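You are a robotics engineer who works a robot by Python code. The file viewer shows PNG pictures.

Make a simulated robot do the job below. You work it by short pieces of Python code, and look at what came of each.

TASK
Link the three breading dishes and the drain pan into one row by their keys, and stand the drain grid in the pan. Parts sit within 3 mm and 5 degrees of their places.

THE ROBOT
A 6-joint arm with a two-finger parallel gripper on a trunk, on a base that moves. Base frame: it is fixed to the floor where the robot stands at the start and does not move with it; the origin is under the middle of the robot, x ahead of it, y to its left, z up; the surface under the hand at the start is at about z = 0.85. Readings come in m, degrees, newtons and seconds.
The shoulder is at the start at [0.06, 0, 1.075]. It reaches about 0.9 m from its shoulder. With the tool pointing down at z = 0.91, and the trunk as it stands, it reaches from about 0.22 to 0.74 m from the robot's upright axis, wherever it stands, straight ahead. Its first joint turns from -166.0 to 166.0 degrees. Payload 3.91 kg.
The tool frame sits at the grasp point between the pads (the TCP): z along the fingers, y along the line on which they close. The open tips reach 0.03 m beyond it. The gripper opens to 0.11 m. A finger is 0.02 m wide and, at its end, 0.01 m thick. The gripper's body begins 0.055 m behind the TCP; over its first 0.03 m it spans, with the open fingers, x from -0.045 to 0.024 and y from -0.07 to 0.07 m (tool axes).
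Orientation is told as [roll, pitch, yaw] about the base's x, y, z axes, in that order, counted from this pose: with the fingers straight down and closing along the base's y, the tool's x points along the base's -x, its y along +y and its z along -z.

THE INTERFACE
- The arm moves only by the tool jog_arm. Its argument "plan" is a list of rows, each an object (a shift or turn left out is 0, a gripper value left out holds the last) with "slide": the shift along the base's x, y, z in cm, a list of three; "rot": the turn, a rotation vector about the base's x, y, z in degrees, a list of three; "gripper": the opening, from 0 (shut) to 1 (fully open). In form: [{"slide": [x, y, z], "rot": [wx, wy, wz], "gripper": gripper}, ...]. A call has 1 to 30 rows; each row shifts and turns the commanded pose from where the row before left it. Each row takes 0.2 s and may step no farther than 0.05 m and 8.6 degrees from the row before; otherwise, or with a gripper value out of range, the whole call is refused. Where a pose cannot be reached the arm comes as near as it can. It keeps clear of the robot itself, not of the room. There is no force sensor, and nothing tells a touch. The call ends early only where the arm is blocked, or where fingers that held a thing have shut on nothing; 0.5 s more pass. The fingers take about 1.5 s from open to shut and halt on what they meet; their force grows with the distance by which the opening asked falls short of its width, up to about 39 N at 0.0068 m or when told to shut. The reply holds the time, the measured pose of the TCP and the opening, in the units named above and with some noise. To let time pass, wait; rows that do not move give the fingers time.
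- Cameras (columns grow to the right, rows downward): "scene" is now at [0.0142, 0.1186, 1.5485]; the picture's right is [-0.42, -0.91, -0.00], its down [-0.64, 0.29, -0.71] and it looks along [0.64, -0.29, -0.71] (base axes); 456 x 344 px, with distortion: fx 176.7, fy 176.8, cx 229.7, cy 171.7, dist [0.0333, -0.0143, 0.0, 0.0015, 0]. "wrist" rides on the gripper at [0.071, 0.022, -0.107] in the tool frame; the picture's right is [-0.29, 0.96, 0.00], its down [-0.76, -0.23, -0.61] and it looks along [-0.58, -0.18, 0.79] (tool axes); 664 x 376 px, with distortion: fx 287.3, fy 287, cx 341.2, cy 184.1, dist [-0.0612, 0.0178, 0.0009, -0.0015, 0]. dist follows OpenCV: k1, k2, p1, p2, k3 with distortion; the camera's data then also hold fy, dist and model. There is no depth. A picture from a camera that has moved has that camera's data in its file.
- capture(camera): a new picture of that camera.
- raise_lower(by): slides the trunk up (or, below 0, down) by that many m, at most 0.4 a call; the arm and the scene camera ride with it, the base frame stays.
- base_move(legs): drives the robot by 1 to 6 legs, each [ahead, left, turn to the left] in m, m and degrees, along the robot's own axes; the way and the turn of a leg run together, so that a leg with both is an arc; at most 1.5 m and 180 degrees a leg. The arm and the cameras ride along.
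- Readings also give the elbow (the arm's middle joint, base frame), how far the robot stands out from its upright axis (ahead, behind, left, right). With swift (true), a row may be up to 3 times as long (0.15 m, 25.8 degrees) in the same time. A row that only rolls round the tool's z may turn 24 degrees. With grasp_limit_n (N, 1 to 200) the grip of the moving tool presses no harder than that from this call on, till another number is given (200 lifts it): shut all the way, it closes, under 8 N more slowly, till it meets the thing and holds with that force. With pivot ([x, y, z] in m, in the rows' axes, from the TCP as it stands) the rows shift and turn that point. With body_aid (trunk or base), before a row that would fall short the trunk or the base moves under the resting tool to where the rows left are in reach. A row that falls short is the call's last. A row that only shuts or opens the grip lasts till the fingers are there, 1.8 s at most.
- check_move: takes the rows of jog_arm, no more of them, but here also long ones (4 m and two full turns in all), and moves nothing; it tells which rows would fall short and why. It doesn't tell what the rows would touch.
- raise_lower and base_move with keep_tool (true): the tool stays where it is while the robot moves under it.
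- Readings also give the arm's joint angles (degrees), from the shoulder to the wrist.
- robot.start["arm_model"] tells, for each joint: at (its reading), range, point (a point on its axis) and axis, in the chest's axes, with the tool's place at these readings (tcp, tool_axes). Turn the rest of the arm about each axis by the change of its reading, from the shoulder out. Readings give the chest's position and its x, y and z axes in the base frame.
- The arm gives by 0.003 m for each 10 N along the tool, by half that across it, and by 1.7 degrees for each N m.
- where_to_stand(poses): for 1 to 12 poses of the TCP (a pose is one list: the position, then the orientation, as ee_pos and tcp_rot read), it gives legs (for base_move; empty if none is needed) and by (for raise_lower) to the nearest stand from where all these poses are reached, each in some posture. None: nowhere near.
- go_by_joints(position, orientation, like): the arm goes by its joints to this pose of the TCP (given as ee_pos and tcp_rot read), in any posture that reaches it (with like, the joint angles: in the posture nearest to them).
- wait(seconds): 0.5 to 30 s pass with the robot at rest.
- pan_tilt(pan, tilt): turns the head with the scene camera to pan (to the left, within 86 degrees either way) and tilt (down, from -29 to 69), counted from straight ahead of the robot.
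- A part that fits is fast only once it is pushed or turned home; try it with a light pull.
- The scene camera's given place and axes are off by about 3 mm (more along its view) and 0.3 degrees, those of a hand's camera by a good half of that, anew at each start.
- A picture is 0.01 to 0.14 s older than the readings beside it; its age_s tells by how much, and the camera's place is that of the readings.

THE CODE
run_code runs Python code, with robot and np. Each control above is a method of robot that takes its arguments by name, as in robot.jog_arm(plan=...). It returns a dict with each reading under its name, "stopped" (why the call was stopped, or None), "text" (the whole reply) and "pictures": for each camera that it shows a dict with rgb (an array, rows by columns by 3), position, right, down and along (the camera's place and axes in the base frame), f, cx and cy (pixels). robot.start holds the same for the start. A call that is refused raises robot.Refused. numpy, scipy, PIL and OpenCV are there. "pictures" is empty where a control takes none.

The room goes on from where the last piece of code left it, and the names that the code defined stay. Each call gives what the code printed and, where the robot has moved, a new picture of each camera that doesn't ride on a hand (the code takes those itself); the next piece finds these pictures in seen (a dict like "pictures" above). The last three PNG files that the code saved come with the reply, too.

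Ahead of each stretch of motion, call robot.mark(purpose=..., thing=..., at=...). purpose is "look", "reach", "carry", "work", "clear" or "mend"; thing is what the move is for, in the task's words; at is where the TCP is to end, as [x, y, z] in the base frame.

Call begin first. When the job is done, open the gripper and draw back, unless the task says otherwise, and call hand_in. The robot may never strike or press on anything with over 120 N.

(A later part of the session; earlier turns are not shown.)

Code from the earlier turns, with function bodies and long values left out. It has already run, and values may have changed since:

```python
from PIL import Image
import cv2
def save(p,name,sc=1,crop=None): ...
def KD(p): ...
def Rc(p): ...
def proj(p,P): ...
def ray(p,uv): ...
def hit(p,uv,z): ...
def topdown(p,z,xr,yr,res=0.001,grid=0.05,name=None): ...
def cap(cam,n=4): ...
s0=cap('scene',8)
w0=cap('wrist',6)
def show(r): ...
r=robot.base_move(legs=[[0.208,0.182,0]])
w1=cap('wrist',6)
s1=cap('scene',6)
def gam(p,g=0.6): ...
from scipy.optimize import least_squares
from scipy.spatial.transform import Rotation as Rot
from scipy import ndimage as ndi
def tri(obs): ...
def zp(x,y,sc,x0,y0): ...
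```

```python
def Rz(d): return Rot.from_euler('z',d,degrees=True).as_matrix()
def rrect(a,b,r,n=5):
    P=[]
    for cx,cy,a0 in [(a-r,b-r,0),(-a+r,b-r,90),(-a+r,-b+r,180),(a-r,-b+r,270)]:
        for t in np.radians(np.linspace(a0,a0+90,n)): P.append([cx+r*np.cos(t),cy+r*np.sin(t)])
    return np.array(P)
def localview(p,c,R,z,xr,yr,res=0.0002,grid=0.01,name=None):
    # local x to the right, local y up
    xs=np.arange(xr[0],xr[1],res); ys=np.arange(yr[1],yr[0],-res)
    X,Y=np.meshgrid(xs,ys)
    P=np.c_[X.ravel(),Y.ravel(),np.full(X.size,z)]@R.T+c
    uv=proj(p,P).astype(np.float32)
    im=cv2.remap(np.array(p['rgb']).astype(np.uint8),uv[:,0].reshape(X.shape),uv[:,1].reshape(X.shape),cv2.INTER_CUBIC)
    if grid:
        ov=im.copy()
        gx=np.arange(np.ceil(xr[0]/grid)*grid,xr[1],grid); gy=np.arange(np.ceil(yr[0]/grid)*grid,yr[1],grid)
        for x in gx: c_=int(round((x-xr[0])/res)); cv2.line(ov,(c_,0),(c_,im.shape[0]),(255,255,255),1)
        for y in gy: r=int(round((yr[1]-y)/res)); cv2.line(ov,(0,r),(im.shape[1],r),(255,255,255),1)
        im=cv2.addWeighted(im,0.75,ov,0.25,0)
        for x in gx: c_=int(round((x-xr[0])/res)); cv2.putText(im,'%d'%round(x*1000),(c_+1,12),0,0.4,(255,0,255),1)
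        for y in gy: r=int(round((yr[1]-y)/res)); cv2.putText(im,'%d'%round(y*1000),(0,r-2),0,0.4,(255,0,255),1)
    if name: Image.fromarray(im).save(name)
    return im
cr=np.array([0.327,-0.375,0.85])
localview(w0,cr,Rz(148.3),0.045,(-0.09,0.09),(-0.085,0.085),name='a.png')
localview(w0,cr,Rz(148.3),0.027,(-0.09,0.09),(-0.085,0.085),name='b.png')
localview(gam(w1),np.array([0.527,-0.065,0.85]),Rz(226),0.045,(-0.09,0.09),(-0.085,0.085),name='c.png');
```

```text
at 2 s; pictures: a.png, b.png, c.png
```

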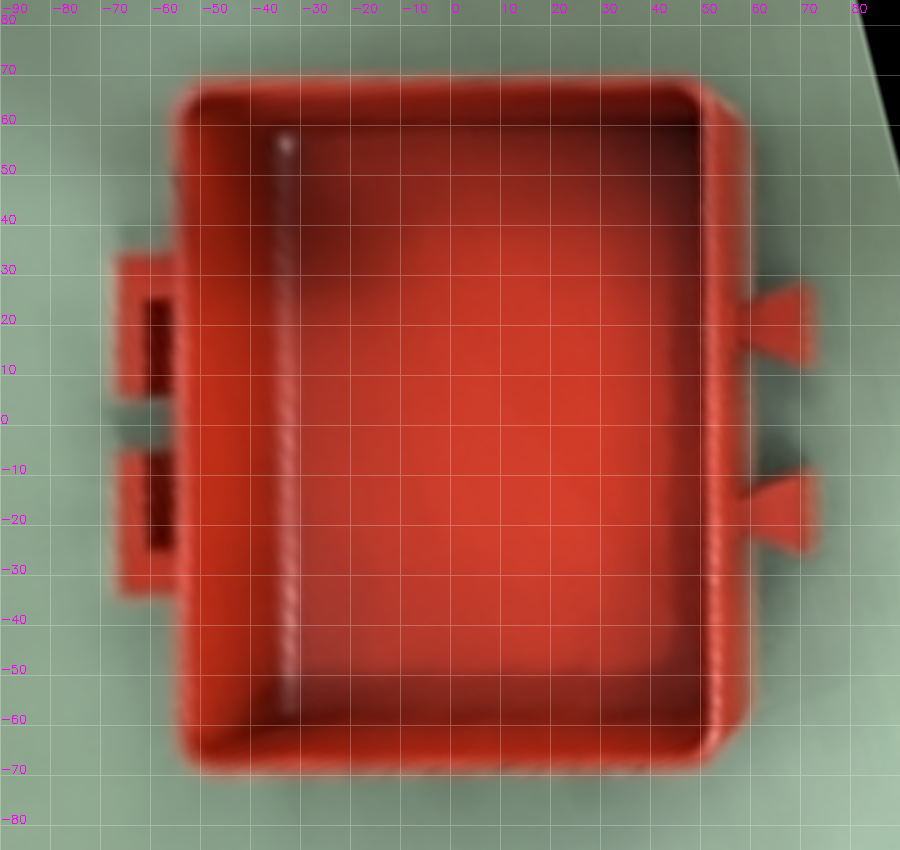

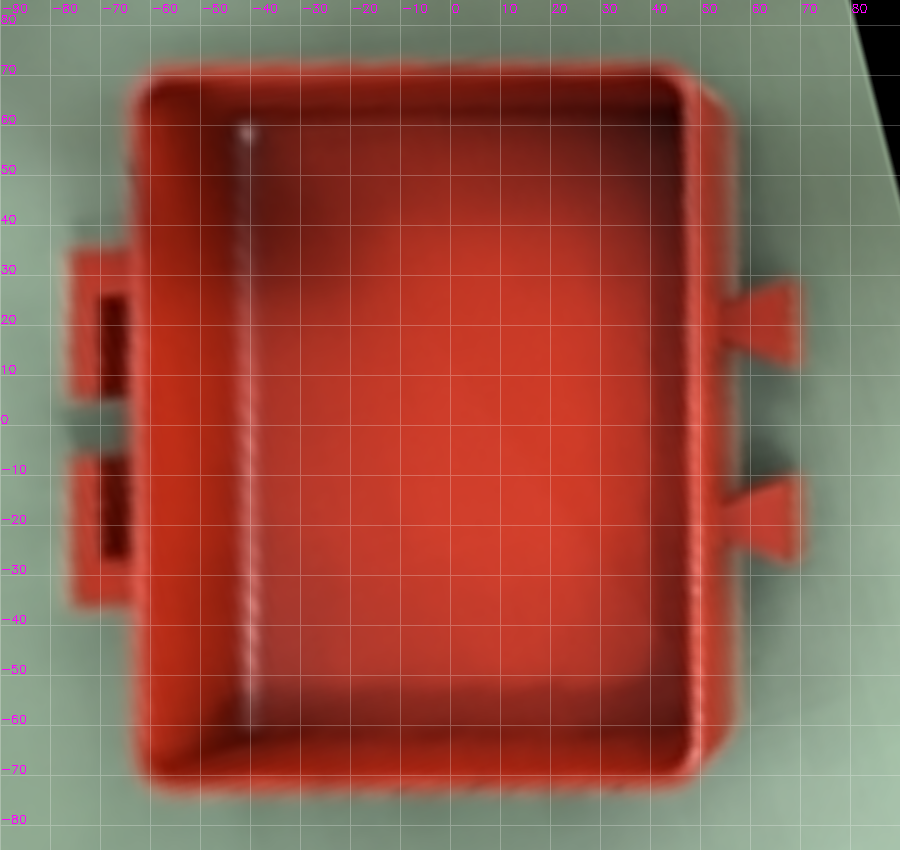

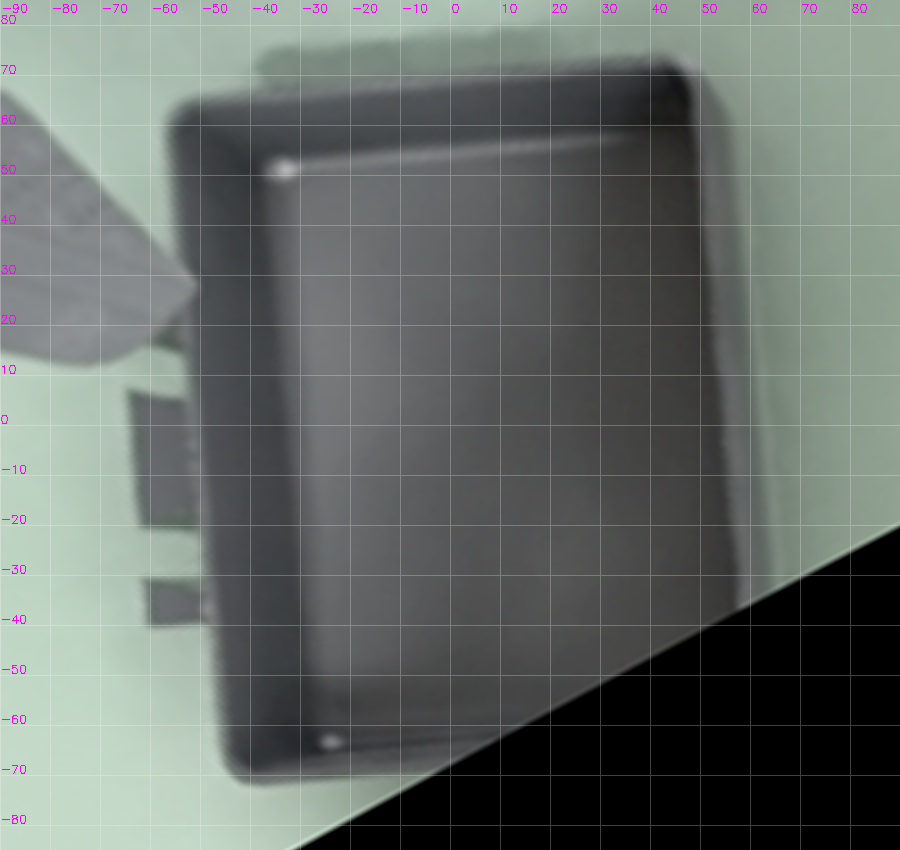

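```python
R0=np.diag([-1.,1,-1])
last=r
def Rof(rpy): return Rot.from_euler('xyz',rpy,degrees=True)
def mkplan(wps,rpy=None,grip=None,vmax=0.04,wmax=7.5,blend=0.04,rot_span=(0,1),grip_span=(0,0.7),start=None,n=None):
    st=start or last
    P=[np.array(st['ee_pos'],float)]+[np.array(x,float) for x in wps]
    pts=[P[0]]
    for i in range(1,len(P)-1):
        a,b,c=P[i-1],P[i],P[i+1]
        la,lc=np.linalg.norm(a-b),np.linalg.norm(c-b)
        A=b+(a-b)/la*min(blend,la*0.45); C=b+(c-b)/lc*min(blend,lc*0.45)
        for t in np.linspace(0,1,15): pts.append((1-t)**2*A+2*t*(1-t)*b+t*t*C)
    pts.append(P[-1]); pts=np.array(pts)
    S=np.r_[0,np.cumsum(np.linalg.norm(np.diff(pts,axis=0),axis=1))]; L=max(S[-1],1e-9)
    e0=np.array(st['tcp_rot'],float); e1=e0.copy() if rpy is None else np.array(rpy,float)
    g0=min(1,st['width']/0.11)
    N=n or 2
    while True:
        k=np.arange(N)+0.5; v=np.minimum(1,np.minimum(k,N-k)/2.2); s=np.r_[0,np.cumsum(v)]/v.sum()
        Q=np.stack([np.interp(s*L,S,pts[:,j]) for j in range(3)],1)
        f=np.clip((s-rot_span[0])/(rot_span[1]-rot_span[0]),0,1)
        Rs=[Rof(e0+(e1-e0)*x) for x in f]
        dR=np.array([np.degrees((Rs[i+1]*Rs[i].inv()).as_rotvec()) for i in range(N)])
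        dQ=np.diff(Q,axis=0)
        if np.linalg.norm(dQ,axis=1).max()<=vmax and np.linalg.norm(dR,axis=1).max()<=wmax: break
        N+=1
    plan=[]
    for i in range(N):
        row={'slide':[float(x) for x in dQ[i]*100],'rot':[float(x) for x in dR[i]]}
        if grip is not None:
            f=np.clip((s[i+1]-grip_span[0])/(grip_span[1]-grip_span[0]),0,1)
            if f>0: row['gripper']=float(np.clip(g0+(grip-g0)*f,0,1))
        plan.append(row)
    return plan
def brief(r):
    print({k:r.get(k) for k in ['t','ee_pos','tcp_rot','width','joint angles','stopped']})
def jog(plan,**kw):
    global last
    last=robot.jog_arm(plan=plan,**kw); brief(last); return last
gp=cr+Rz(148.5)@[-0.0004,-0.0683,0.041]
print(gp)
pre=gp+[0,0,0.06]
plan=mkplan([pre+[0,0,0.06],pre],[0,0,-31.5],grip=0.36)
print(len(plan),robot.check_move(plan=plan)['text'])
robot.mark(purpose='reach',thing='red breading dish (CRUMBS)',at=list(map(float,gp)))
r=jog(plan); print(r['text'])
w2=cap('wrist',6); st2=last
save(w2,'w.png',2)
localview(w2,cr,Rz(148.5),0.045,(-0.09,0.09),(-0.085,0.085),name='a.png');
```

```text
[ 0.363 -0.317  0.891]
10 every row is in reach
{'t': 5.1, 'ee_pos': [0.363, -0.3183, 0.9509], 'tcp_rot': [0.1, -0.1, -31.5], 'width': 0.0398, 'joint angles': [79.0, 44.9, 0.0, 75.8, 0.1, 59.3, -47.6], 'stopped': None}
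t: 5.1
ee_pos: [0.363, -0.3183, 0.9509]
tcp_rot: [0.1, -0.1, -31.5]
width: 0.0398
joint angles: [79.0, 44.9, 0.0, 75.8, 0.1, 59.3, -47.6]
elbow: [0.3076, -0.0493, 1.3525]
joints allow a turn about the tool's z of: [220.0, -120.0]
trunk travel left (down, up): [-0.515, 0.075]
robot x, y, heading: [0.204, 0.18, -0.1]
stands out: [0.296, 0.296, 0.296, 0.561]
chest position: [0.2058, 0.1813, 1.0751]
chest axes: [[1.0, -0.0001, 0.0001], [0.0001, 1.0, 0.0008], [-0.0001, -0.0008, 1.0]]
head pan, tilt: [-24.6, 45.0]
at 5 s; pictures: scene, w.png, a.png
```

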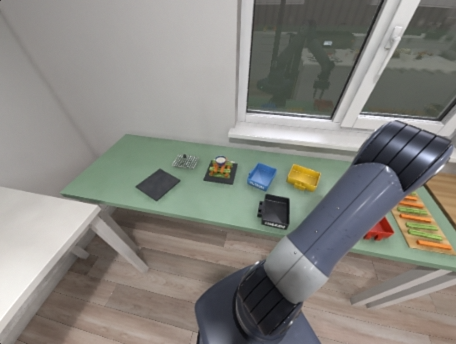

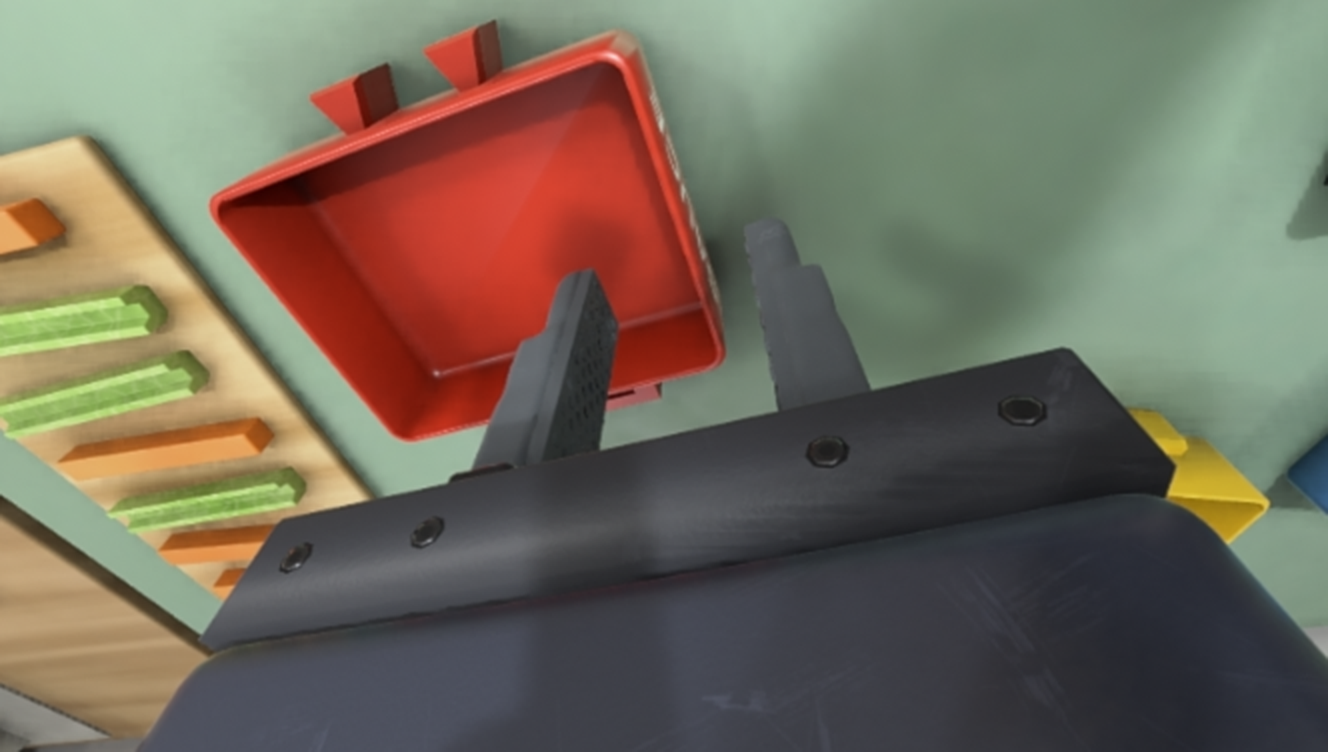

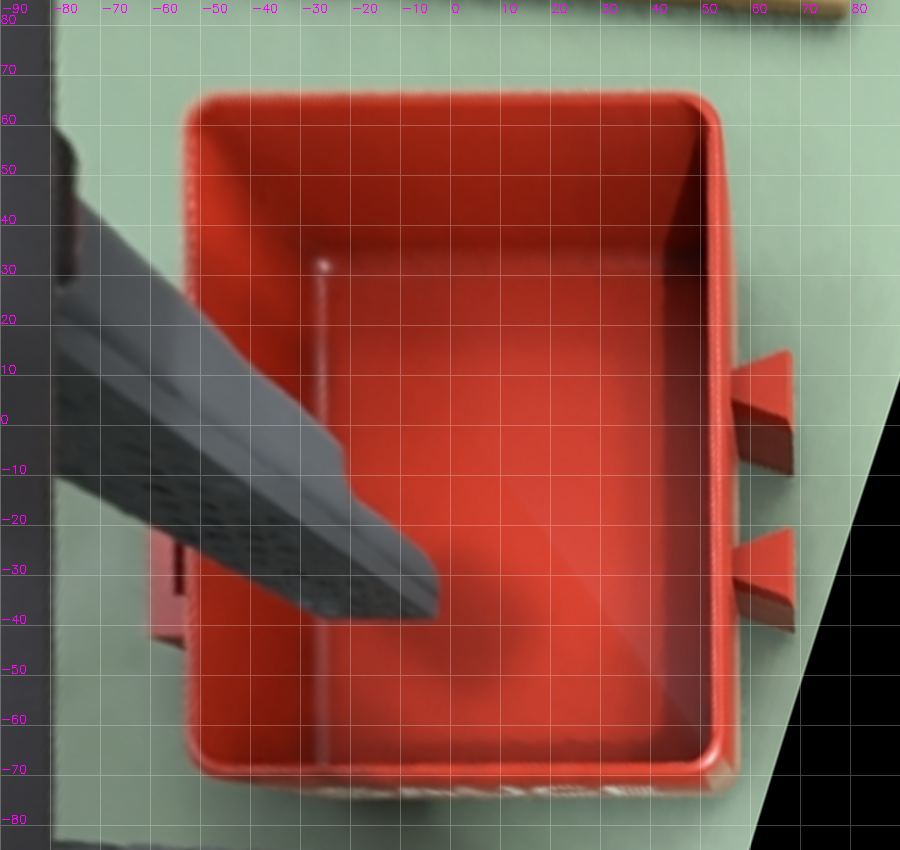

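```python
G=dict(a=0.054,b=0.069,H=0.044,t=0.003,r=0.008,zt=0.85,
       hs=0.027,k0=0.0,k1=0.026,
       dc=0.0195,dn=0.0035,dh=0.0088,dl=0.0145,
       To=0.035,Td=0.0215,Ti=0.026,Tn=0.006,Tx=0.016,Tb=0.004,
       Do=0.035,Dd=0.015,Dn=0.0055,Dw=0.010,Db=0.0,
       tw=0.0245,tn=0.004,t0=0.008,t1=0.016)
def rect(x0,x1,y0,y1): return np.array([[x0,y0],[x1,y0],[x1,y1],[x0,y1]])
def ccw(P):
    P=np.array(P,float); return P if np.sum(P[:,0]*np.roll(P[:,1],-1)-P[:,1]*np.roll(P[:,0],-1))>0 else P[::-1]
def model(kind,g):
    a,b,H,t=g['a'],g['b'],g['H'],g['t']
    E=[];S=[]
    def poly(P,z,tag,closed=False):
        P=np.array(P,float); n=len(P)
        for i in range(n if closed else n-1): E.append((np.r_[P[i],z],np.r_[P[(i+1)%n],z],tag))
    def vert(P,z0,z1,tag):
        for q in P: E.append((np.r_[q,z0],np.r_[q,z1],tag))
    poly(rrect(a,b,g['r'],4),H,'rim',True); poly(rrect(a-t,b-t,g['r']-t,4),H,'rimin',True); poly(rrect(a,b,g['r'],4),0,'bot',True)
    e=0.004
    S+=[(rect(a-t,a,-b+e,b-e),0,H),(rect(-a,-a+t,-b+e,b-e),0,H),(rect(-a+e,a-e,b-t,b),0,H),(rect(-a+e,a-e,-b,-b+t),0,H),(rrect(a,b,g['r'],3),0,H-0.002)]
    for sg in (1,-1):
        m=np.array([1,sg])
        if kind=='red':
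            P=np.array([[a,g['dc']-g['dn']],[a+g['dl'],g['dc']-g['dh']],[a+g['dl'],g['dc']+g['dh']],[a,g['dc']+g['dn']]])*m
            poly(P,g['k1'],'key'); poly(P,g['k0'],'keyb'); vert(P[1:3],g['k0'],g['k1'],'keyv'); S.append((ccw(P),g['k0'],g['k1']))
            P=np.array([[-a,g['To']],[-a-g['Td'],g['To']],[-a-g['Td'],g['Tn']],[-a-g['Tx'],g['Tn']],[-a-g['Tx'],g['Ti']],[-a-g['Tb'],g['Ti']],[-a-g['Tb'],0]])*m
            poly(P[:6],g['hs'],'sock'); poly(P[5:],g['hs'],'sockback'); poly(P[:3],0,'sockb'); vert(P[1:3],0,g['hs'],'sockv')
            S+=[(ccw(rect(-a-g['Td'],-a,g['Ti'],g['To'])*m),0,g['hs']),(ccw(rect(-a-g['Td'],-a-g['Tx'],g['Tn'],g['To'])*m),0,g['hs'])]
        if kind=='black':
            x0,x1=-a-g['Db'],-a-g['Dd']; c=g['dc']
            P=np.array([[-a,g['Do']],[x1,g['Do']],[x1,c+g['Dn']],[x0,c+g['Dw']]])*m
            Q=np.array([[x0,c-g['Dw']],[x1,c-g['Dn']],[x1,0],[x0,0]])*m
            poly(P,g['hs'],'sock'); poly(Q[:3],g['hs'],'sock'); poly(P,0,'sockb'); poly(Q[:3],0,'sockb'); vert([P[1],P[2],Q[1]],0,g['hs'],'sockv')
            S+=[(ccw(P),0,g['hs']),(ccw(Q),0,g['hs'])]
        if kind=='yellow':
            P=np.array([[a,g['tn']],[a+g['t0'],g['tn']],[a+g['t0'],g['tw']],[a+g['t1'],g['tw']],[a+g['t1'],0]])*m
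            poly(P,g['k1'],'key'); poly(P,g['k0'],'keyb'); vert(P[2:4],g['k0'],g['k1'],'keyv')
            S+=[(ccw(rect(a,a+g['t0'],0,g['tn'])*m),g['k0'],g['k1']),(ccw(rect(a+g['t0'],a+g['t1'],0,g['tw'])*m),g['k0'],g['k1'])]
        if kind in EXTRA: EXTRA[kind](g,m,poly,vert,S)
    return E,S
EXTRA={}
def occl(C,X,S,eps=0.0003):
    o=np.zeros(len(X),bool); D=X-C
    for P,z0,z1 in S:
        d=np.roll(P,-1,0)-P; n=np.c_[d[:,1],-d[:,0]]; n/=np.linalg.norm(n,axis=1,keepdims=True)+1e-12
        N=np.r_[np.c_[n,np.zeros(len(n))],[[0,0,1],[0,0,-1]]]; c=np.r_[(n*P).sum(1),z1,-z0]-eps
        num=c-N@C; den=D@N.T
        with np.errstate(all='ignore'): tt=num/den
        lo=np.where(den<0,tt,-np.inf).max(1); hi=np.where(den>0,tt,np.inf).min(1)
        o|=(np.maximum(lo,0)<np.minimum(hi,1))
    return o
def toolT(st): return np.array(st['ee_pos'],float),Rof(st['tcp_rot']).as_matrix()@R0
BODY=np.array([[0,752],[135,752],[190,645],[275,510],[1070,338],[1145,330],[1230,455],[1225,520],[1328,650],[1328,752]])/2
def gripmask(width):
    m=np.zeros((376,664),np.uint8); cv2.fillPoly(m,[BODY.astype(np.int32)],1)
    c,R=toolT(st2)
    for sg in (1,-1):
        for th,zt,hw in [(0.011,0.031,0.0105),(0.022,0.008,0.0125)]:
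            P=np.array([[x,sg*(width/2+y),z] for x in (-hw,hw) for y in (0,th) for z in (-0.055,zt)])
            cv2.fillConvexPoly(m,cv2.convexHull(proj(w2,P@R.T+c).astype(np.int32)),1)
    return cv2.dilate(m,np.ones((7,7),np.uint8))
def adj(p,d):
    q=dict(p); R=Rc(p); q['position']=p['position']+np.array(d[:3])@R
    R2=Rot.from_rotvec(d[3:6]).as_matrix().T@R; q['right'],q['down'],q['along']=R2; return q
def pose(g,o):
    return np.array([g[o+'x'],g[o+'y'],g['zt']+g.get(o+'z',0)]),Rz(g[o+'a'])@Rof([g.get(o+'r',0),g.get(o+'p',0),0]).as_matrix()
CK=['c0','c1','c2','c3','c4','c5']
for k in CK: G[k]=0.
def camof(g,vn):
    return adj(V[vn]['p'],np.array([g[k]+g.get(vn+k,0) for k in CK]))
def samples(g,vn,o,kind,tags,others=(),step=1.5):
    p=camof(g,vn); c,R=pose(g,o); E,S=model(kind,g)
    I=[];T=[]
    for i,(A,B,tag) in enumerate(E):
        if tag not in tags: continue
        uv=proj(p,np.array([A,B])@R.T+c); L=np.linalg.norm(uv[1]-uv[0])
        if L<3 or uv.min()<-5000: continue
        n=max(1,int((L-3)/step)); ts=np.linspace(1.5/L,1-1.5/L,n) if n>1 else [0.5]
        I+=[i]*len(ts); T+=list(ts)
    I=np.array(I); T=np.array(T); A=np.array([e[0] for e in E])[I]; B=np.array([e[1] for e in E])[I]
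    X=A+(B-A)*T[:,None]; W=X@R.T+c
    ok=~occl((p['position']-c)@R,X,S)
    for o2,k2 in others:
        c2,R2=pose(g,o2); ok&=~occl((p['position']-c2)@R2,(W-c2)@R2,model(k2,g)[1],eps=-0.0007)
    uv=proj(p,W); d=proj(p,(X+(B-A)*0.01)@R.T+c)-uv; d/=np.linalg.norm(d,axis=1,keepdims=True)+1e-12
    ok&=(uv[:,0]>3)&(uv[:,0]<660)&(uv[:,1]>3)&(uv[:,1]<372)
    ui=np.clip(np.round(uv).astype(int),0,[663,375]); ok&=V[vn]['mask'][ui[:,1],ui[:,0]]==0
    return I[ok],T[ok],uv[ok],np.c_[-d[:,1],d[:,0]][ok]
def findedge(vn,uv,n,rng):
    im=V[vn]['im']; ts=np.arange(-rng-0.75,rng+0.76,0.25)
    P=uv[:,None,:]+n[:,None,:]*ts[None,:,None]
    v=np.stack([ndi.map_coordinates(im[...,c],[P[...,1],P[...,0]],order=3,mode='nearest',prefilter=False) for c in range(3)],-1)
    gr=np.linalg.norm(v[:,4:]-v[:,:-4],axis=-1); tc=ts[2:-2]
    pk=(gr[:,1:-1]>=gr[:,:-2])&(gr[:,1:-1]>gr[:,2:])
    sc=np.where(pk,gr[:,1:-1]*np.exp(-0.5*(tc[1:-1]/rng/0.7)**2),0); j=sc.argmax(1)+1; i=np.arange(len(j))
    den=gr[i,j-1]-2*gr[i,j]+gr[i,j+1]; off=np.clip(0.5*(gr[i,j-1]-gr[i,j+1])/np.minimum(den,-1e-9),-1,1)
    return tc[j]+off*0.25,(sc.max(1)>0)&(gr[i,j]>6),gr[i,j]
V={}
def addview(vn,p,st):
    im=np.stack([ndi.spline_filter(p['rgb'][...,c].astype(float),3) for c in range(3)],-1)
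    V[vn]=dict(p=p,st=st,im=im,mask=gripmask(st['width']))
def fit(g,obs,free,rngs=(4,2.5,1.5,1.5),verbose=True):
    # obs: (view, obj, kind, tags, others); free: name -> prior sigma
    g=dict(g); ks=list(free); sig=np.array([free[k] for k in ks]); x0=np.array([g.get(k,0.) for k in ks]); x=np.zeros(len(ks))
    for rng in rngs:
        M=[]
        for ob in obs:
            vn,o,kind,tags=ob[:4]
            I,T,uv,n=samples(g,vn,o,kind,tags,ob[4] if len(ob)>4 else ())
            if len(I)==0: continue
            off,ok,gr=findedge(vn,uv,n,rng)
            cnt=np.bincount(I[ok],minlength=I.max()+1); wt=np.sqrt(np.minimum(1,6/np.maximum(cnt[I[ok]],1)))
            M.append((vn,o,kind,I[ok],T[ok],(uv+n*off[:,None])[ok],n[ok],wt))
        def res(x,raw=False):
            h=dict(g); h.update(zip(ks,x0+x*sig)); out=[]; cache={}
            for vn,o,kind,I,T,q,n,wt in M:
                if kind not in cache:
                    E,_=model(kind,h); cache[kind]=(np.array([e[0] for e in E]),np.array([e[1] for e in E]))
                A,B=cache[kind]; c,R=pose(h,o)
                e=((proj(camof(h,vn),(A[I]+(B-A)[I]*T[:,None])@R.T+c)-q)*n).sum(1)
                out.append(e if raw else wt*np.sign(e)*np.sqrt(np.log1p((e/0.5)**2)))
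            return out if raw else np.concatenate(out+[x])
        so=least_squares(res,x,max_nfev=12,diff_step=None); x=so.x; g.update(zip(ks,x0+x*sig))
    sd=np.sqrt(np.diag(np.linalg.inv(so.jac.T@so.jac)))*sig
    if verbose:
        print(' '.join('%s=%.4f(%.4f)'%(k,g[k],s_) for k,s_ in zip(ks,sd) if not(k[-2:] in CK and len(k)>2)))
        print([(m[0],m[1],len(e),round(float(np.median(abs(e))),2)) for m,e in zip(M,res(x,True))])
    return g
def overlay(g,obs,vn,name,sc=4,crop=None,gm=1):
    im=(255*(V[vn]['p']['rgb']/255.)**gm).astype(np.uint8)
    U=np.concatenate([samples(g,vn,ob[1],ob[2],ob[3],ob[4] if len(ob)>4 else ())[2] for ob in obs if ob[0]==vn])
    if crop is None: crop=(max(0,int(U[:,0].min())-10),max(0,int(U[:,1].min())-10),min(664,int(U[:,0].max())+10),min(376,int(U[:,1].max())+10))
    im=cv2.resize(im[crop[1]:crop[3],crop[0]:crop[2]],None,fx=sc,fy=sc,interpolation=cv2.INTER_CUBIC)
    for u in U: cv2.circle(im,tuple(int(round(v)) for v in (u-crop[:2]+0.5)*sc-0.5),1,(0,255,255),-1)
    Image.fromarray(im).save(name)
def vfree(vn,sp=0.0004,sr=0.001): return {vn+k:(sp if i<3 else sr) for i,k in enumerate(CK)}
CF={k:(0.002 if i<3 else 0.003) for i,k in enumerate(CK)}
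addview('w0',w0,{'width':0.11}); addview('w1',w1,{'width':0.11}); addview('w2',w2,st2)
G.update(Rx=0.3275,Ry=-0.374,Ra=148.5,Kx=0.526,Ky=-0.066,Ka=230.9)
ALL=['rim','key','keyv','sock','sockv']
obs=[('w0','R','red',ALL),('w1','R','red',ALL+['sockb']),('w2','R','red',ALL+['keyb']),('w1','K','black',ALL),('w0','K','black',['rim'])]
free=dict(Rx=.01,Ry=.01,Ra=3,Kx=.01,Ky=.01,Ka=3,**{k:0.002 for k in ['a','b','H','r','zt','hs','k0','k1','dc','dn','dh','dl','To','Td','Ti','Tn','Tx','Do','Dd','Dn','Dw']},**CF,**vfree('w0',0.001),**vfree('w1'),**vfree('w2'))
import time; t0=time.time()
G1=fit(G,obs,free); print(time.time()-t0)
overlay(G1,obs,'w2','a.png',4); overlay(G1,obs[:1],'w0','b.png',7); overlay(G1,obs[3:4],'w1','c.png',7,gm=0.6)
```

```text
Rx=0.3282(0.0013) Ry=-0.3746(0.0013) Ra=148.8182(0.1550) Kx=0.5274(0.0014) Ky=-0.0645(0.0014) Ka=230.7418(0.2639) a=0.0543(0.0002) b=0.0690(0.0002) H=0.0439(0.0007) r=0.0072(0.0003) zt=0.8493(0.0015) hs=0.0278(0.0007) k0=0.0008(0.0008) k1=0.0271(0.0008) dc=0.0199(0.0001) dn=0.0030(0.0001) dh=0.0082(0.0001) dl=0.0144(0.0001) To=0.0358(0.0002) Td=0.0205(0.0003) Ti=0.0264(0.0002) Tn=0.0057(0.0002) Tx=0.0147(0.0003) Do=0.0354(0.0003) Dd=0.0194(0.0004) Dn=0.0050(0.0002) Dw=0.0068(0.0009) c0=0.0005(0.0013) c1=0.0008(0.0013) c2=-0.0003(0.0014) c3=0.0011(0.0019) c4=0.0005(0.0019) c5=0.0016(0.0021)
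[('w0', 'R', 314, 0.25), ('w1', 'R', 176, 0.22), ('w2', 'R', 580, 0.13), ('w1', 'K', 207, 0.52), ('w0', 'K', 59, 0.18)]
9.743436336517334
at 5 s; pictures: a.png, b.png, c.png
```

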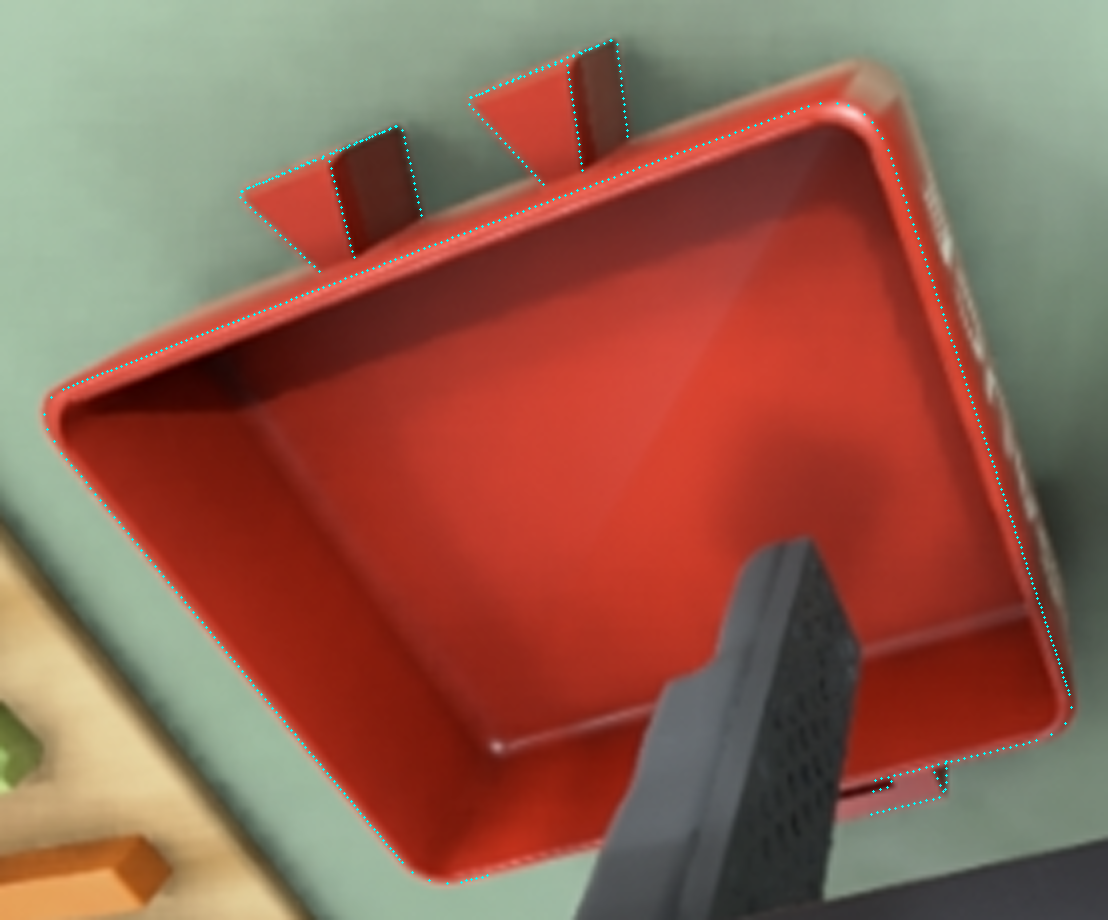

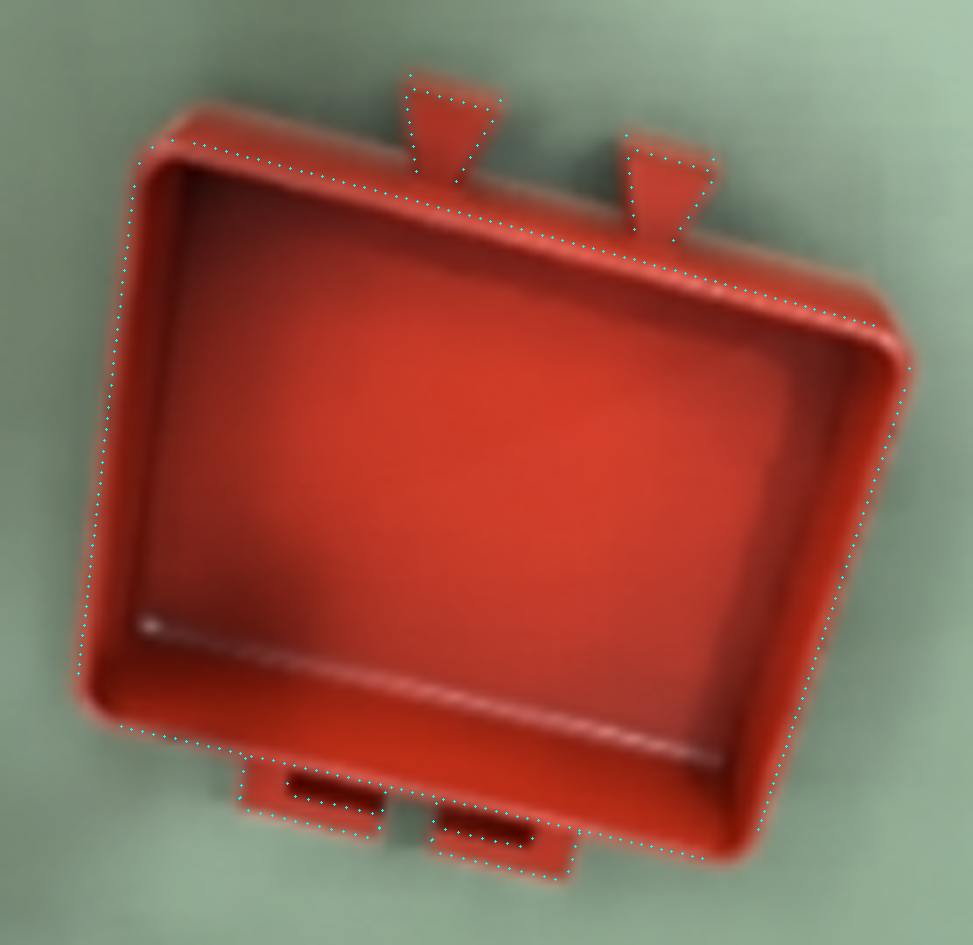

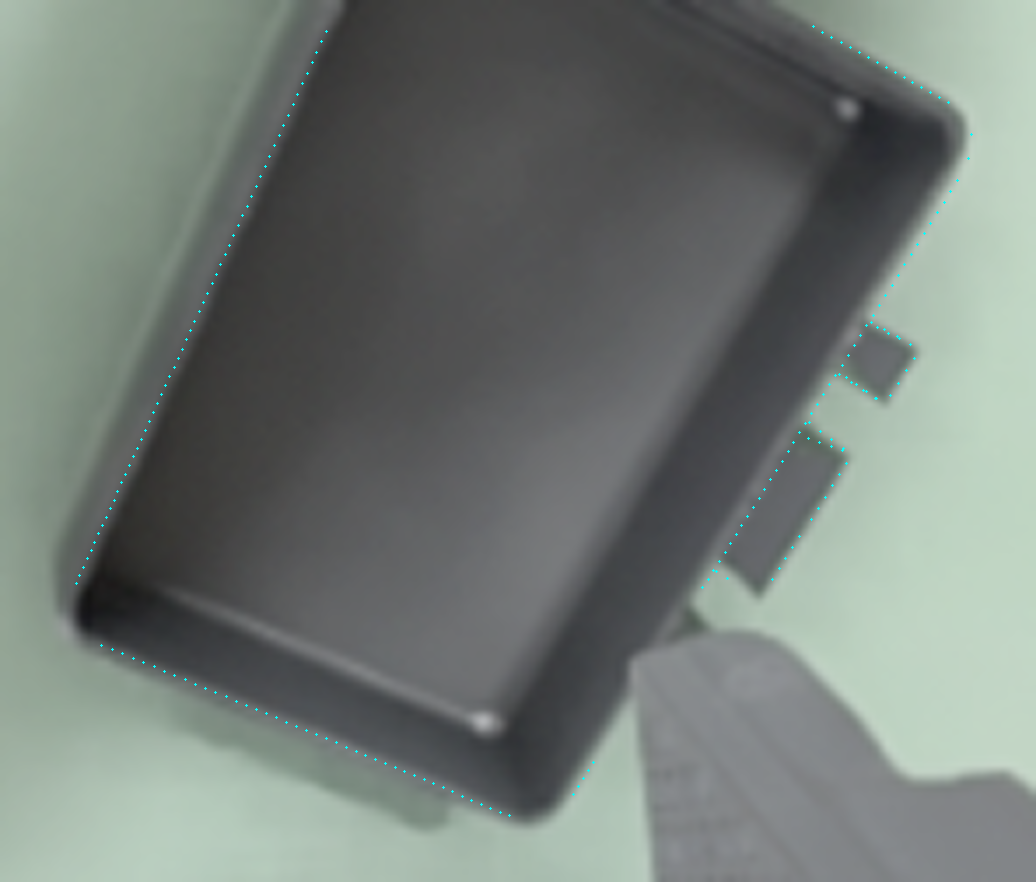

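```python
c,R=pose(G1,'R'); gp=c+R@[0,-(G1['b']-0.0015),0]; gp[2]=0.891; print(gp)
robot.mark(purpose='reach',thing='red breading dish (CRUMBS)',at=list(map(float,gp)))
plan=mkplan([gp],[0,0,G1['Ra']-180],vmax=0.02)+[{'gripper':0.0}]
r=jog(plan)
w3=cap('wrist',6); st3=last; addview('w3',w3,st3)
save(w3,'w.png',2)
```

```text
[ 0.3632 -0.3168  0.891 ]
{'t': 6.9, 'ee_pos': [0.3651, -0.3188, 0.9201], 'tcp_rot': [-3.6, -0.5, -31.6], 'width': 0.0285, 'joint angles': [78.0, 46.8, 0.0, 79.0, -2.7, 51.2, -44.7], 'stopped': 'stopped in row 7: the arm was blocked; the commanded pose is now the measured one'}
at 7 s; pictures: scene, w.png
```

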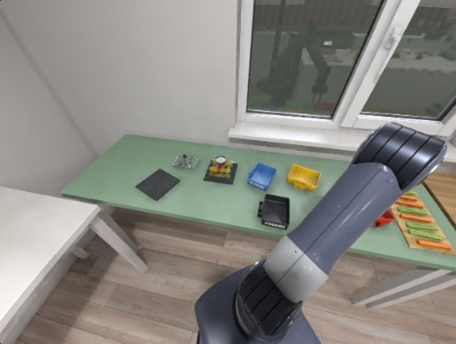

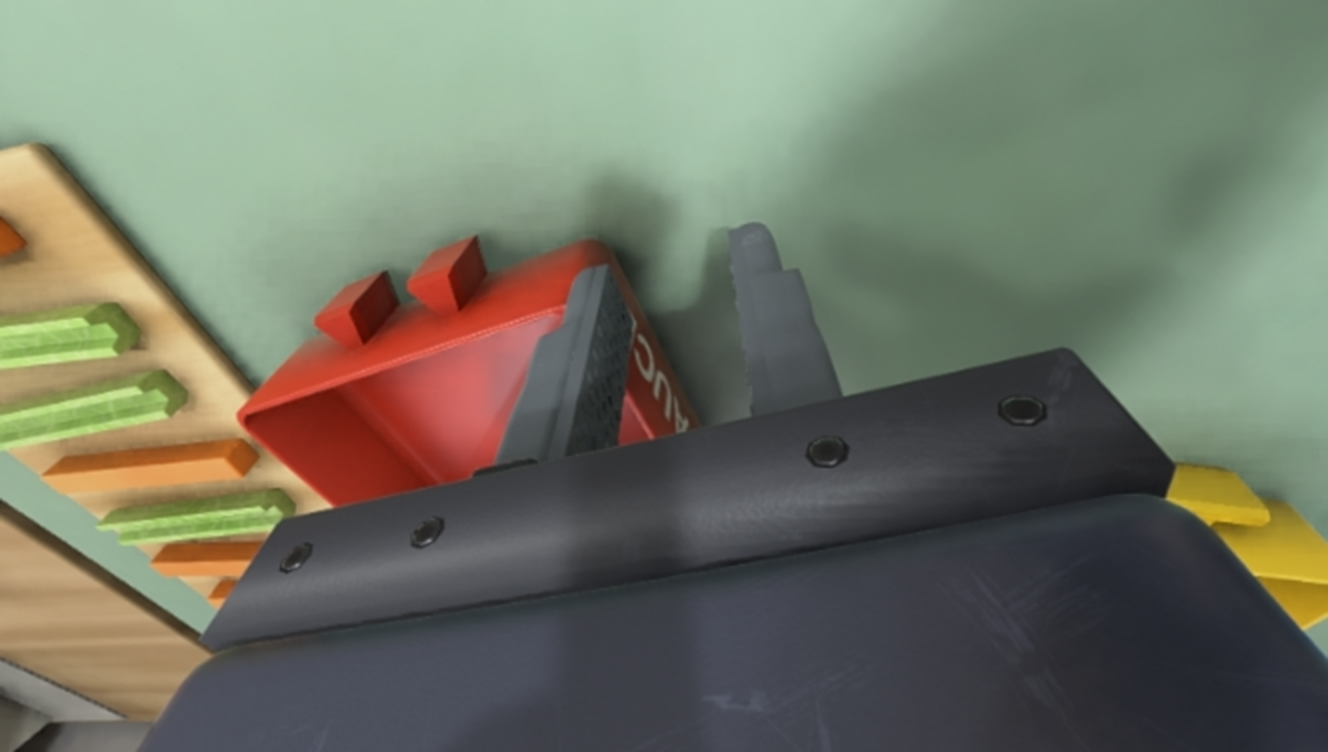

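```python
print(r['text']); print(plan)
w3b=cap('wrist',4); s3=cap('scene',4)
print({k:v for k,v in w3.items() if k!='rgb'}); print({k:v for k,v in w3b.items() if k!='rgb'})
save(w3b,'w.png',2)
save(s3,'s.png',8,(330,170,456,270))
a=topdown(w3b,0.85,(0.15,0.65),(-0.65,-0.15),0.0008,0.05); b=topdown(w2,0.85,(0.15,0.65),(-0.65,-0.15),0.0008,0.05)
Image.fromarray(np.hstack([a,b])).save('t.png')
```

```text
t: 6.9
ee_pos: [0.3651, -0.3188, 0.9201]
tcp_rot: [-3.6, -0.5, -31.6]
width: 0.0285
joint angles: [78.0, 46.8, 0.0, 79.0, -2.7, 51.2, -44.7]
elbow: [0.3155, -0.0564, 1.3497]
joints allow a turn about the tool's z of: [210.0, -120.0]
trunk travel left (down, up): [-0.516, 0.074]
robot x, y, heading: [0.204, 0.1797, -0.1]
stands out: [0.296, 0.296, 0.296, 0.559]
chest position: [0.2059, 0.1834, 1.0731]
chest axes: [[1.0, -0.0002, 0.0], [0.0002, 1.0, 0.0005], [0.0, -0.0005, 1.0]]
head pan, tilt: [-24.6, 45.0]
stopped in row 7: the arm was blocked; the commanded pose is now the measured one
[{'slide': [0.0009627130286626873, 0.008806218931345366, -0.3565476190476202], 'rot': [-0.001966474260294015, 0.008185020219965455, 0.01893110778604614]}, {'slide': [0.002888139085988062, 0.02641865679404165, -1.0696428571428496], 'rot': [-0.005915661981180348, 0.02455115865365982, 0.05679703284439236]}, {'slide': [0.004235937326119155, 0.038747363297930715, -1.5688095238095334], 'rot': [-0.008720353796043363, 0.03599773484240198, 0.08331238058124776]}, {'slide': [0.0042359373261136035, 0.038747363297930715, -1.5688095238095223], 'rot': [-0.008772715020712836, 0.035985017751776004, 0.08332435250636616]}, {'slide': [0.002888139085988062, 0.02641865679404165, -1.0696428571428496], 'rot': [-0.006011405067105436, 0.02452790531892424, 0.05681892365659788]}, {'slide': [0.0009627130286626873, 0.008806218931345366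, -0.3565476190476202], 'rot': [-0.0020092070246605365, 0.00817464162238676, 0.01894087826102598]}, {'gripper': 0.0}]
{'position': array([ 0.3184, -0.2581,  1.023 ]), 'right': array([ 0.7474,  0.6622, -0.053 ]), 'down': array([ 0.541 , -0.5606,  0.6269]), 'along': array([ 0.3854, -0.4972, -0.7773]), 'f': 287.3, 'cx': 341.2, 'cy': 184.1, 'fy': 287.0, 'dist': array([-0.0612,  0.0178,  0.0009, -0.0015,  0.    ]), 'model': 'radial', 'age_s': 0.114, 'spread': array([0., 0., 0.])}
{'position': array([ 0.3184, -0.2581,  1.023 ]), 'right': array([ 0.7474,  0.6622, -0.053 ]), 'down': array([ 0.541 , -0.5606,  0.6269]), 'along': array([ 0.3854, -0.4972, -0.7773]), 'f': 287.3, 'cx': 341.2, 'cy': 184.1, 'fy': 287.0, 'dist': array([-0.0612,  0.0178,  0.0009, -0.0015,  0.    ]), 'model': 'radial', 'age_s': 0.114, 'spread': array([0., 0., 0.])}
at 7 s; pictures: w.png, s.png, t.png
```

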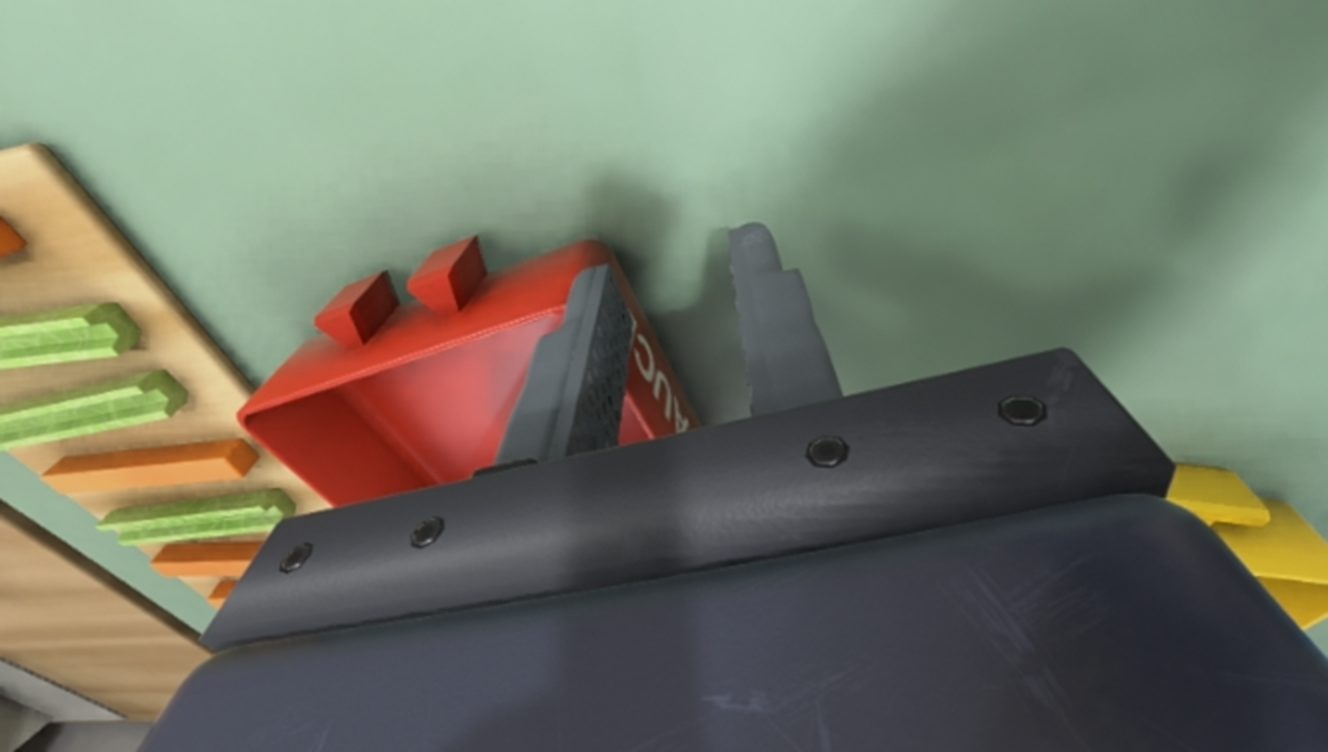

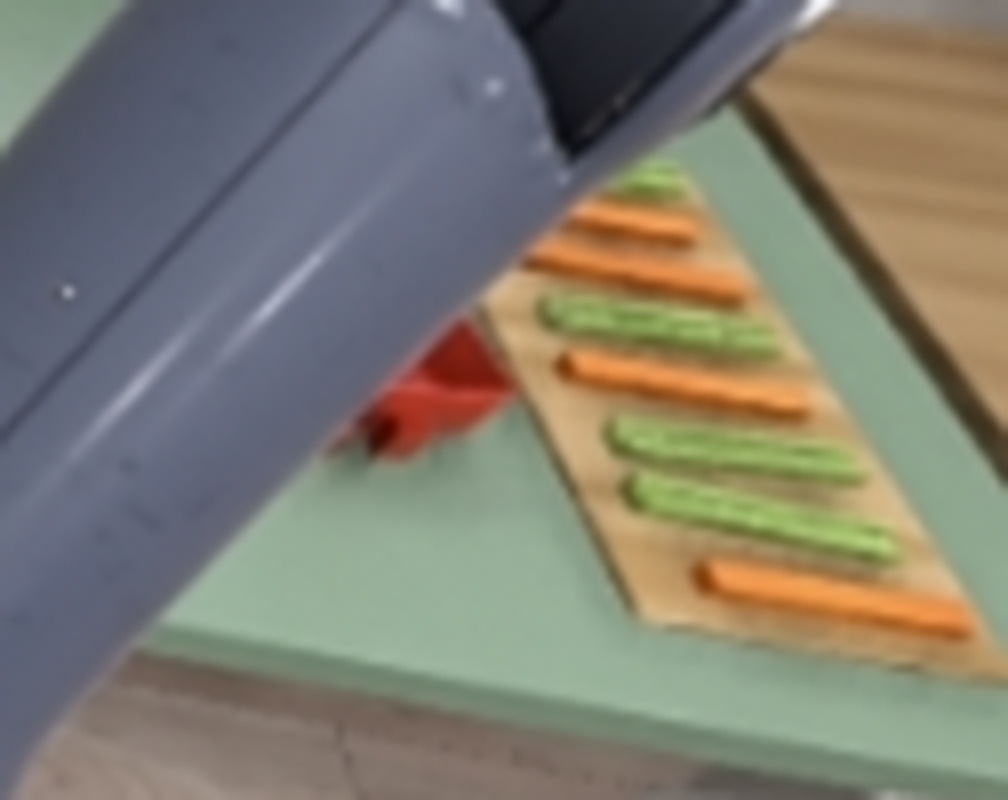

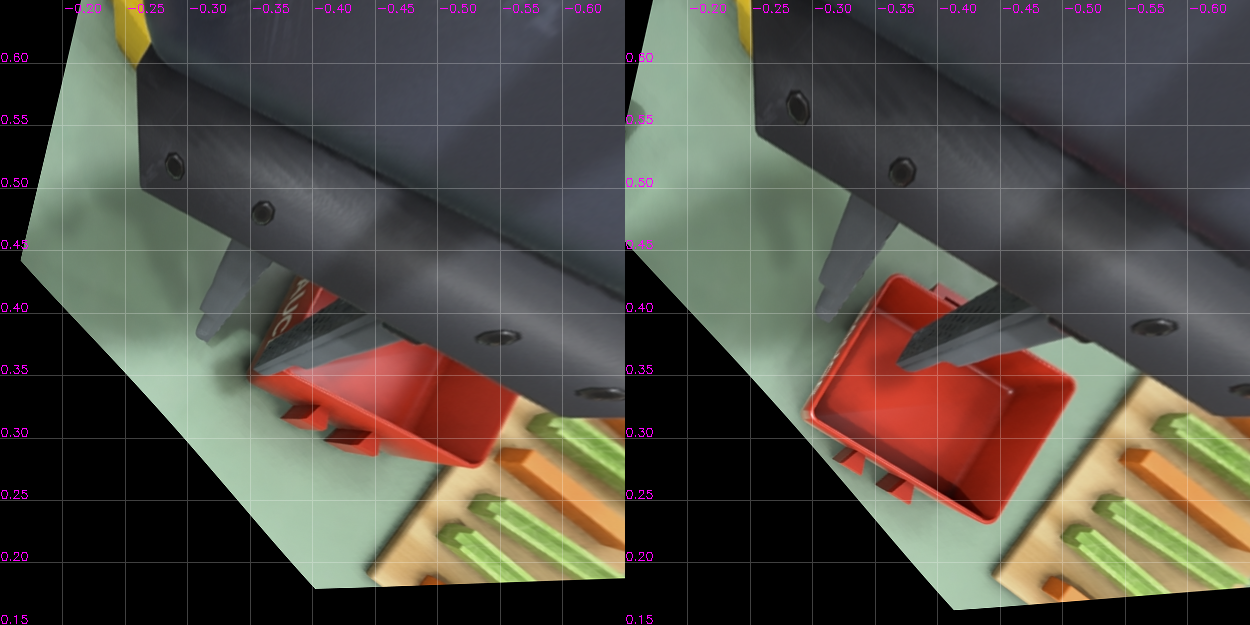

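```python
save(w3b,'w.png',5,(110,100,380,270))
g=G1; a=g['a']; xh=a+g['dl']
P=np.array([[xh,g['dc']+g['dh'],g['k1']],[xh,g['dc']-g['dh'],g['k1']],[xh,g['dc']-g['dh'],g['k0']],[a,g['dc']-g['dn'],g['k1']],
[xh,-g['dc']+g['dh'],g['k1']],[xh,-g['dc']-g['dh'],g['k1']],[xh,-g['dc']-g['dh'],g['k0']],[a,-g['dc']-g['dn'],g['k1']],[a-0.002,g['b']-0.002,g['H']],[a-0.002,-g['b']+0.002,0]])
U=np.array([[315,322],[349,313],[387,270],[363,343],[407,288],[448,276],[477,235],[457,310],[237,413],[598,240]])/2-0.25
p=camof(g,'w3')
def f(x): return (proj(p,P@Rof(x[3:]).as_matrix().T+x[:3])-U).ravel()
so=least_squares(f,[0.37,-0.42,0.85,0,0,148]); print(so.x,np.round(so.fun,1))
```

```text
[  0.3639  -0.4346   0.8445  -0.0354   0.2898 152.0164] [-1.1 -0.3  0.3 -2.4 -0.6 -0.3  1.3  1.2 -0.7 -0.  -0.2 -1.5 -0.4  0.3  1.3  2.1  0.6  0.5 -0.4  0.7]
at 7 s; pictures: w.png
```

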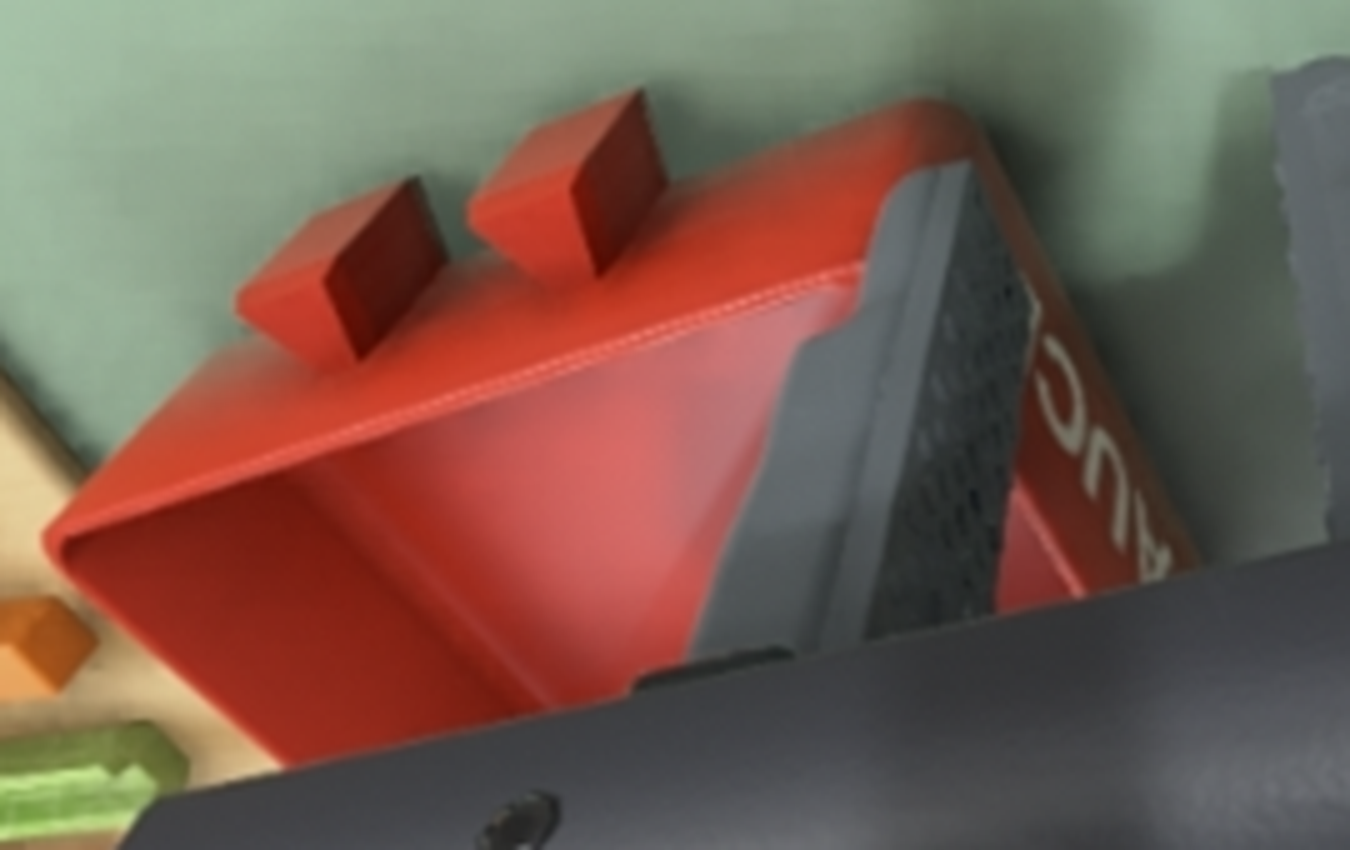

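```python
gp=np.array([0.394,-0.371,0.891])
robot.mark(purpose='mend',thing='red breading dish (SAUCE)',at=[0.394,-0.371,0.945])
here=np.array(last['ee_pos'])
plan=mkplan([here+[0,0,0.035],[gp[0],gp[1],0.945]],[0,0,-28],grip=0.40,vmax=0.025,blend=0.015,rot_span=(0.1,0.9),grip_span=(0.2,0.8))
plan[0]['gripper']=last['width']/0.11
r=jog(plan)
w4=cap('wrist',3); st4=last; addview('w4',w4,st4)
save(w4,'w.png',2)
G1.update(R2x=0.3625,R2y=-0.430,R2a=152)
ob=[('w4','R2','red',ALL+['keyb'])]
G2=fit(G1,ob,dict(R2x=.01,R2y=.01,R2a=3),rngs=(8,5,3,1.5))
G2b=fit(G2,ob,dict(R2x=.01,R2y=.01,R2a=3,R2z=0.005,R2r=2,R2p=2))
overlay(G2,ob,'w4','a.png',4)
```

```text
{'t': 8.6, 'ee_pos': [0.3931, -0.3726, 0.9447], 'tcp_rot': [0.9, 0.0, -27.6], 'width': 0.0426, 'joint angles': [77.2, 53.9, 0.0, 60.2, 0.6, 66.6, -49.8], 'stopped': None}
R2x=0.3620(0.0000) R2y=-0.4327(0.0001) R2a=154.0480(0.0534)
[('w4', 'R2', 604, 0.25)]
R2x=0.3619(0.0001) R2y=-0.4329(0.0001) R2a=154.0997(0.0540) R2z=-0.0010(0.0001) R2r=-0.1533(0.1149) R2p=0.0185(0.0938)
[('w4', 'R2', 599, 0.13)]
at 9 s; pictures: scene, w.png, a.png
```

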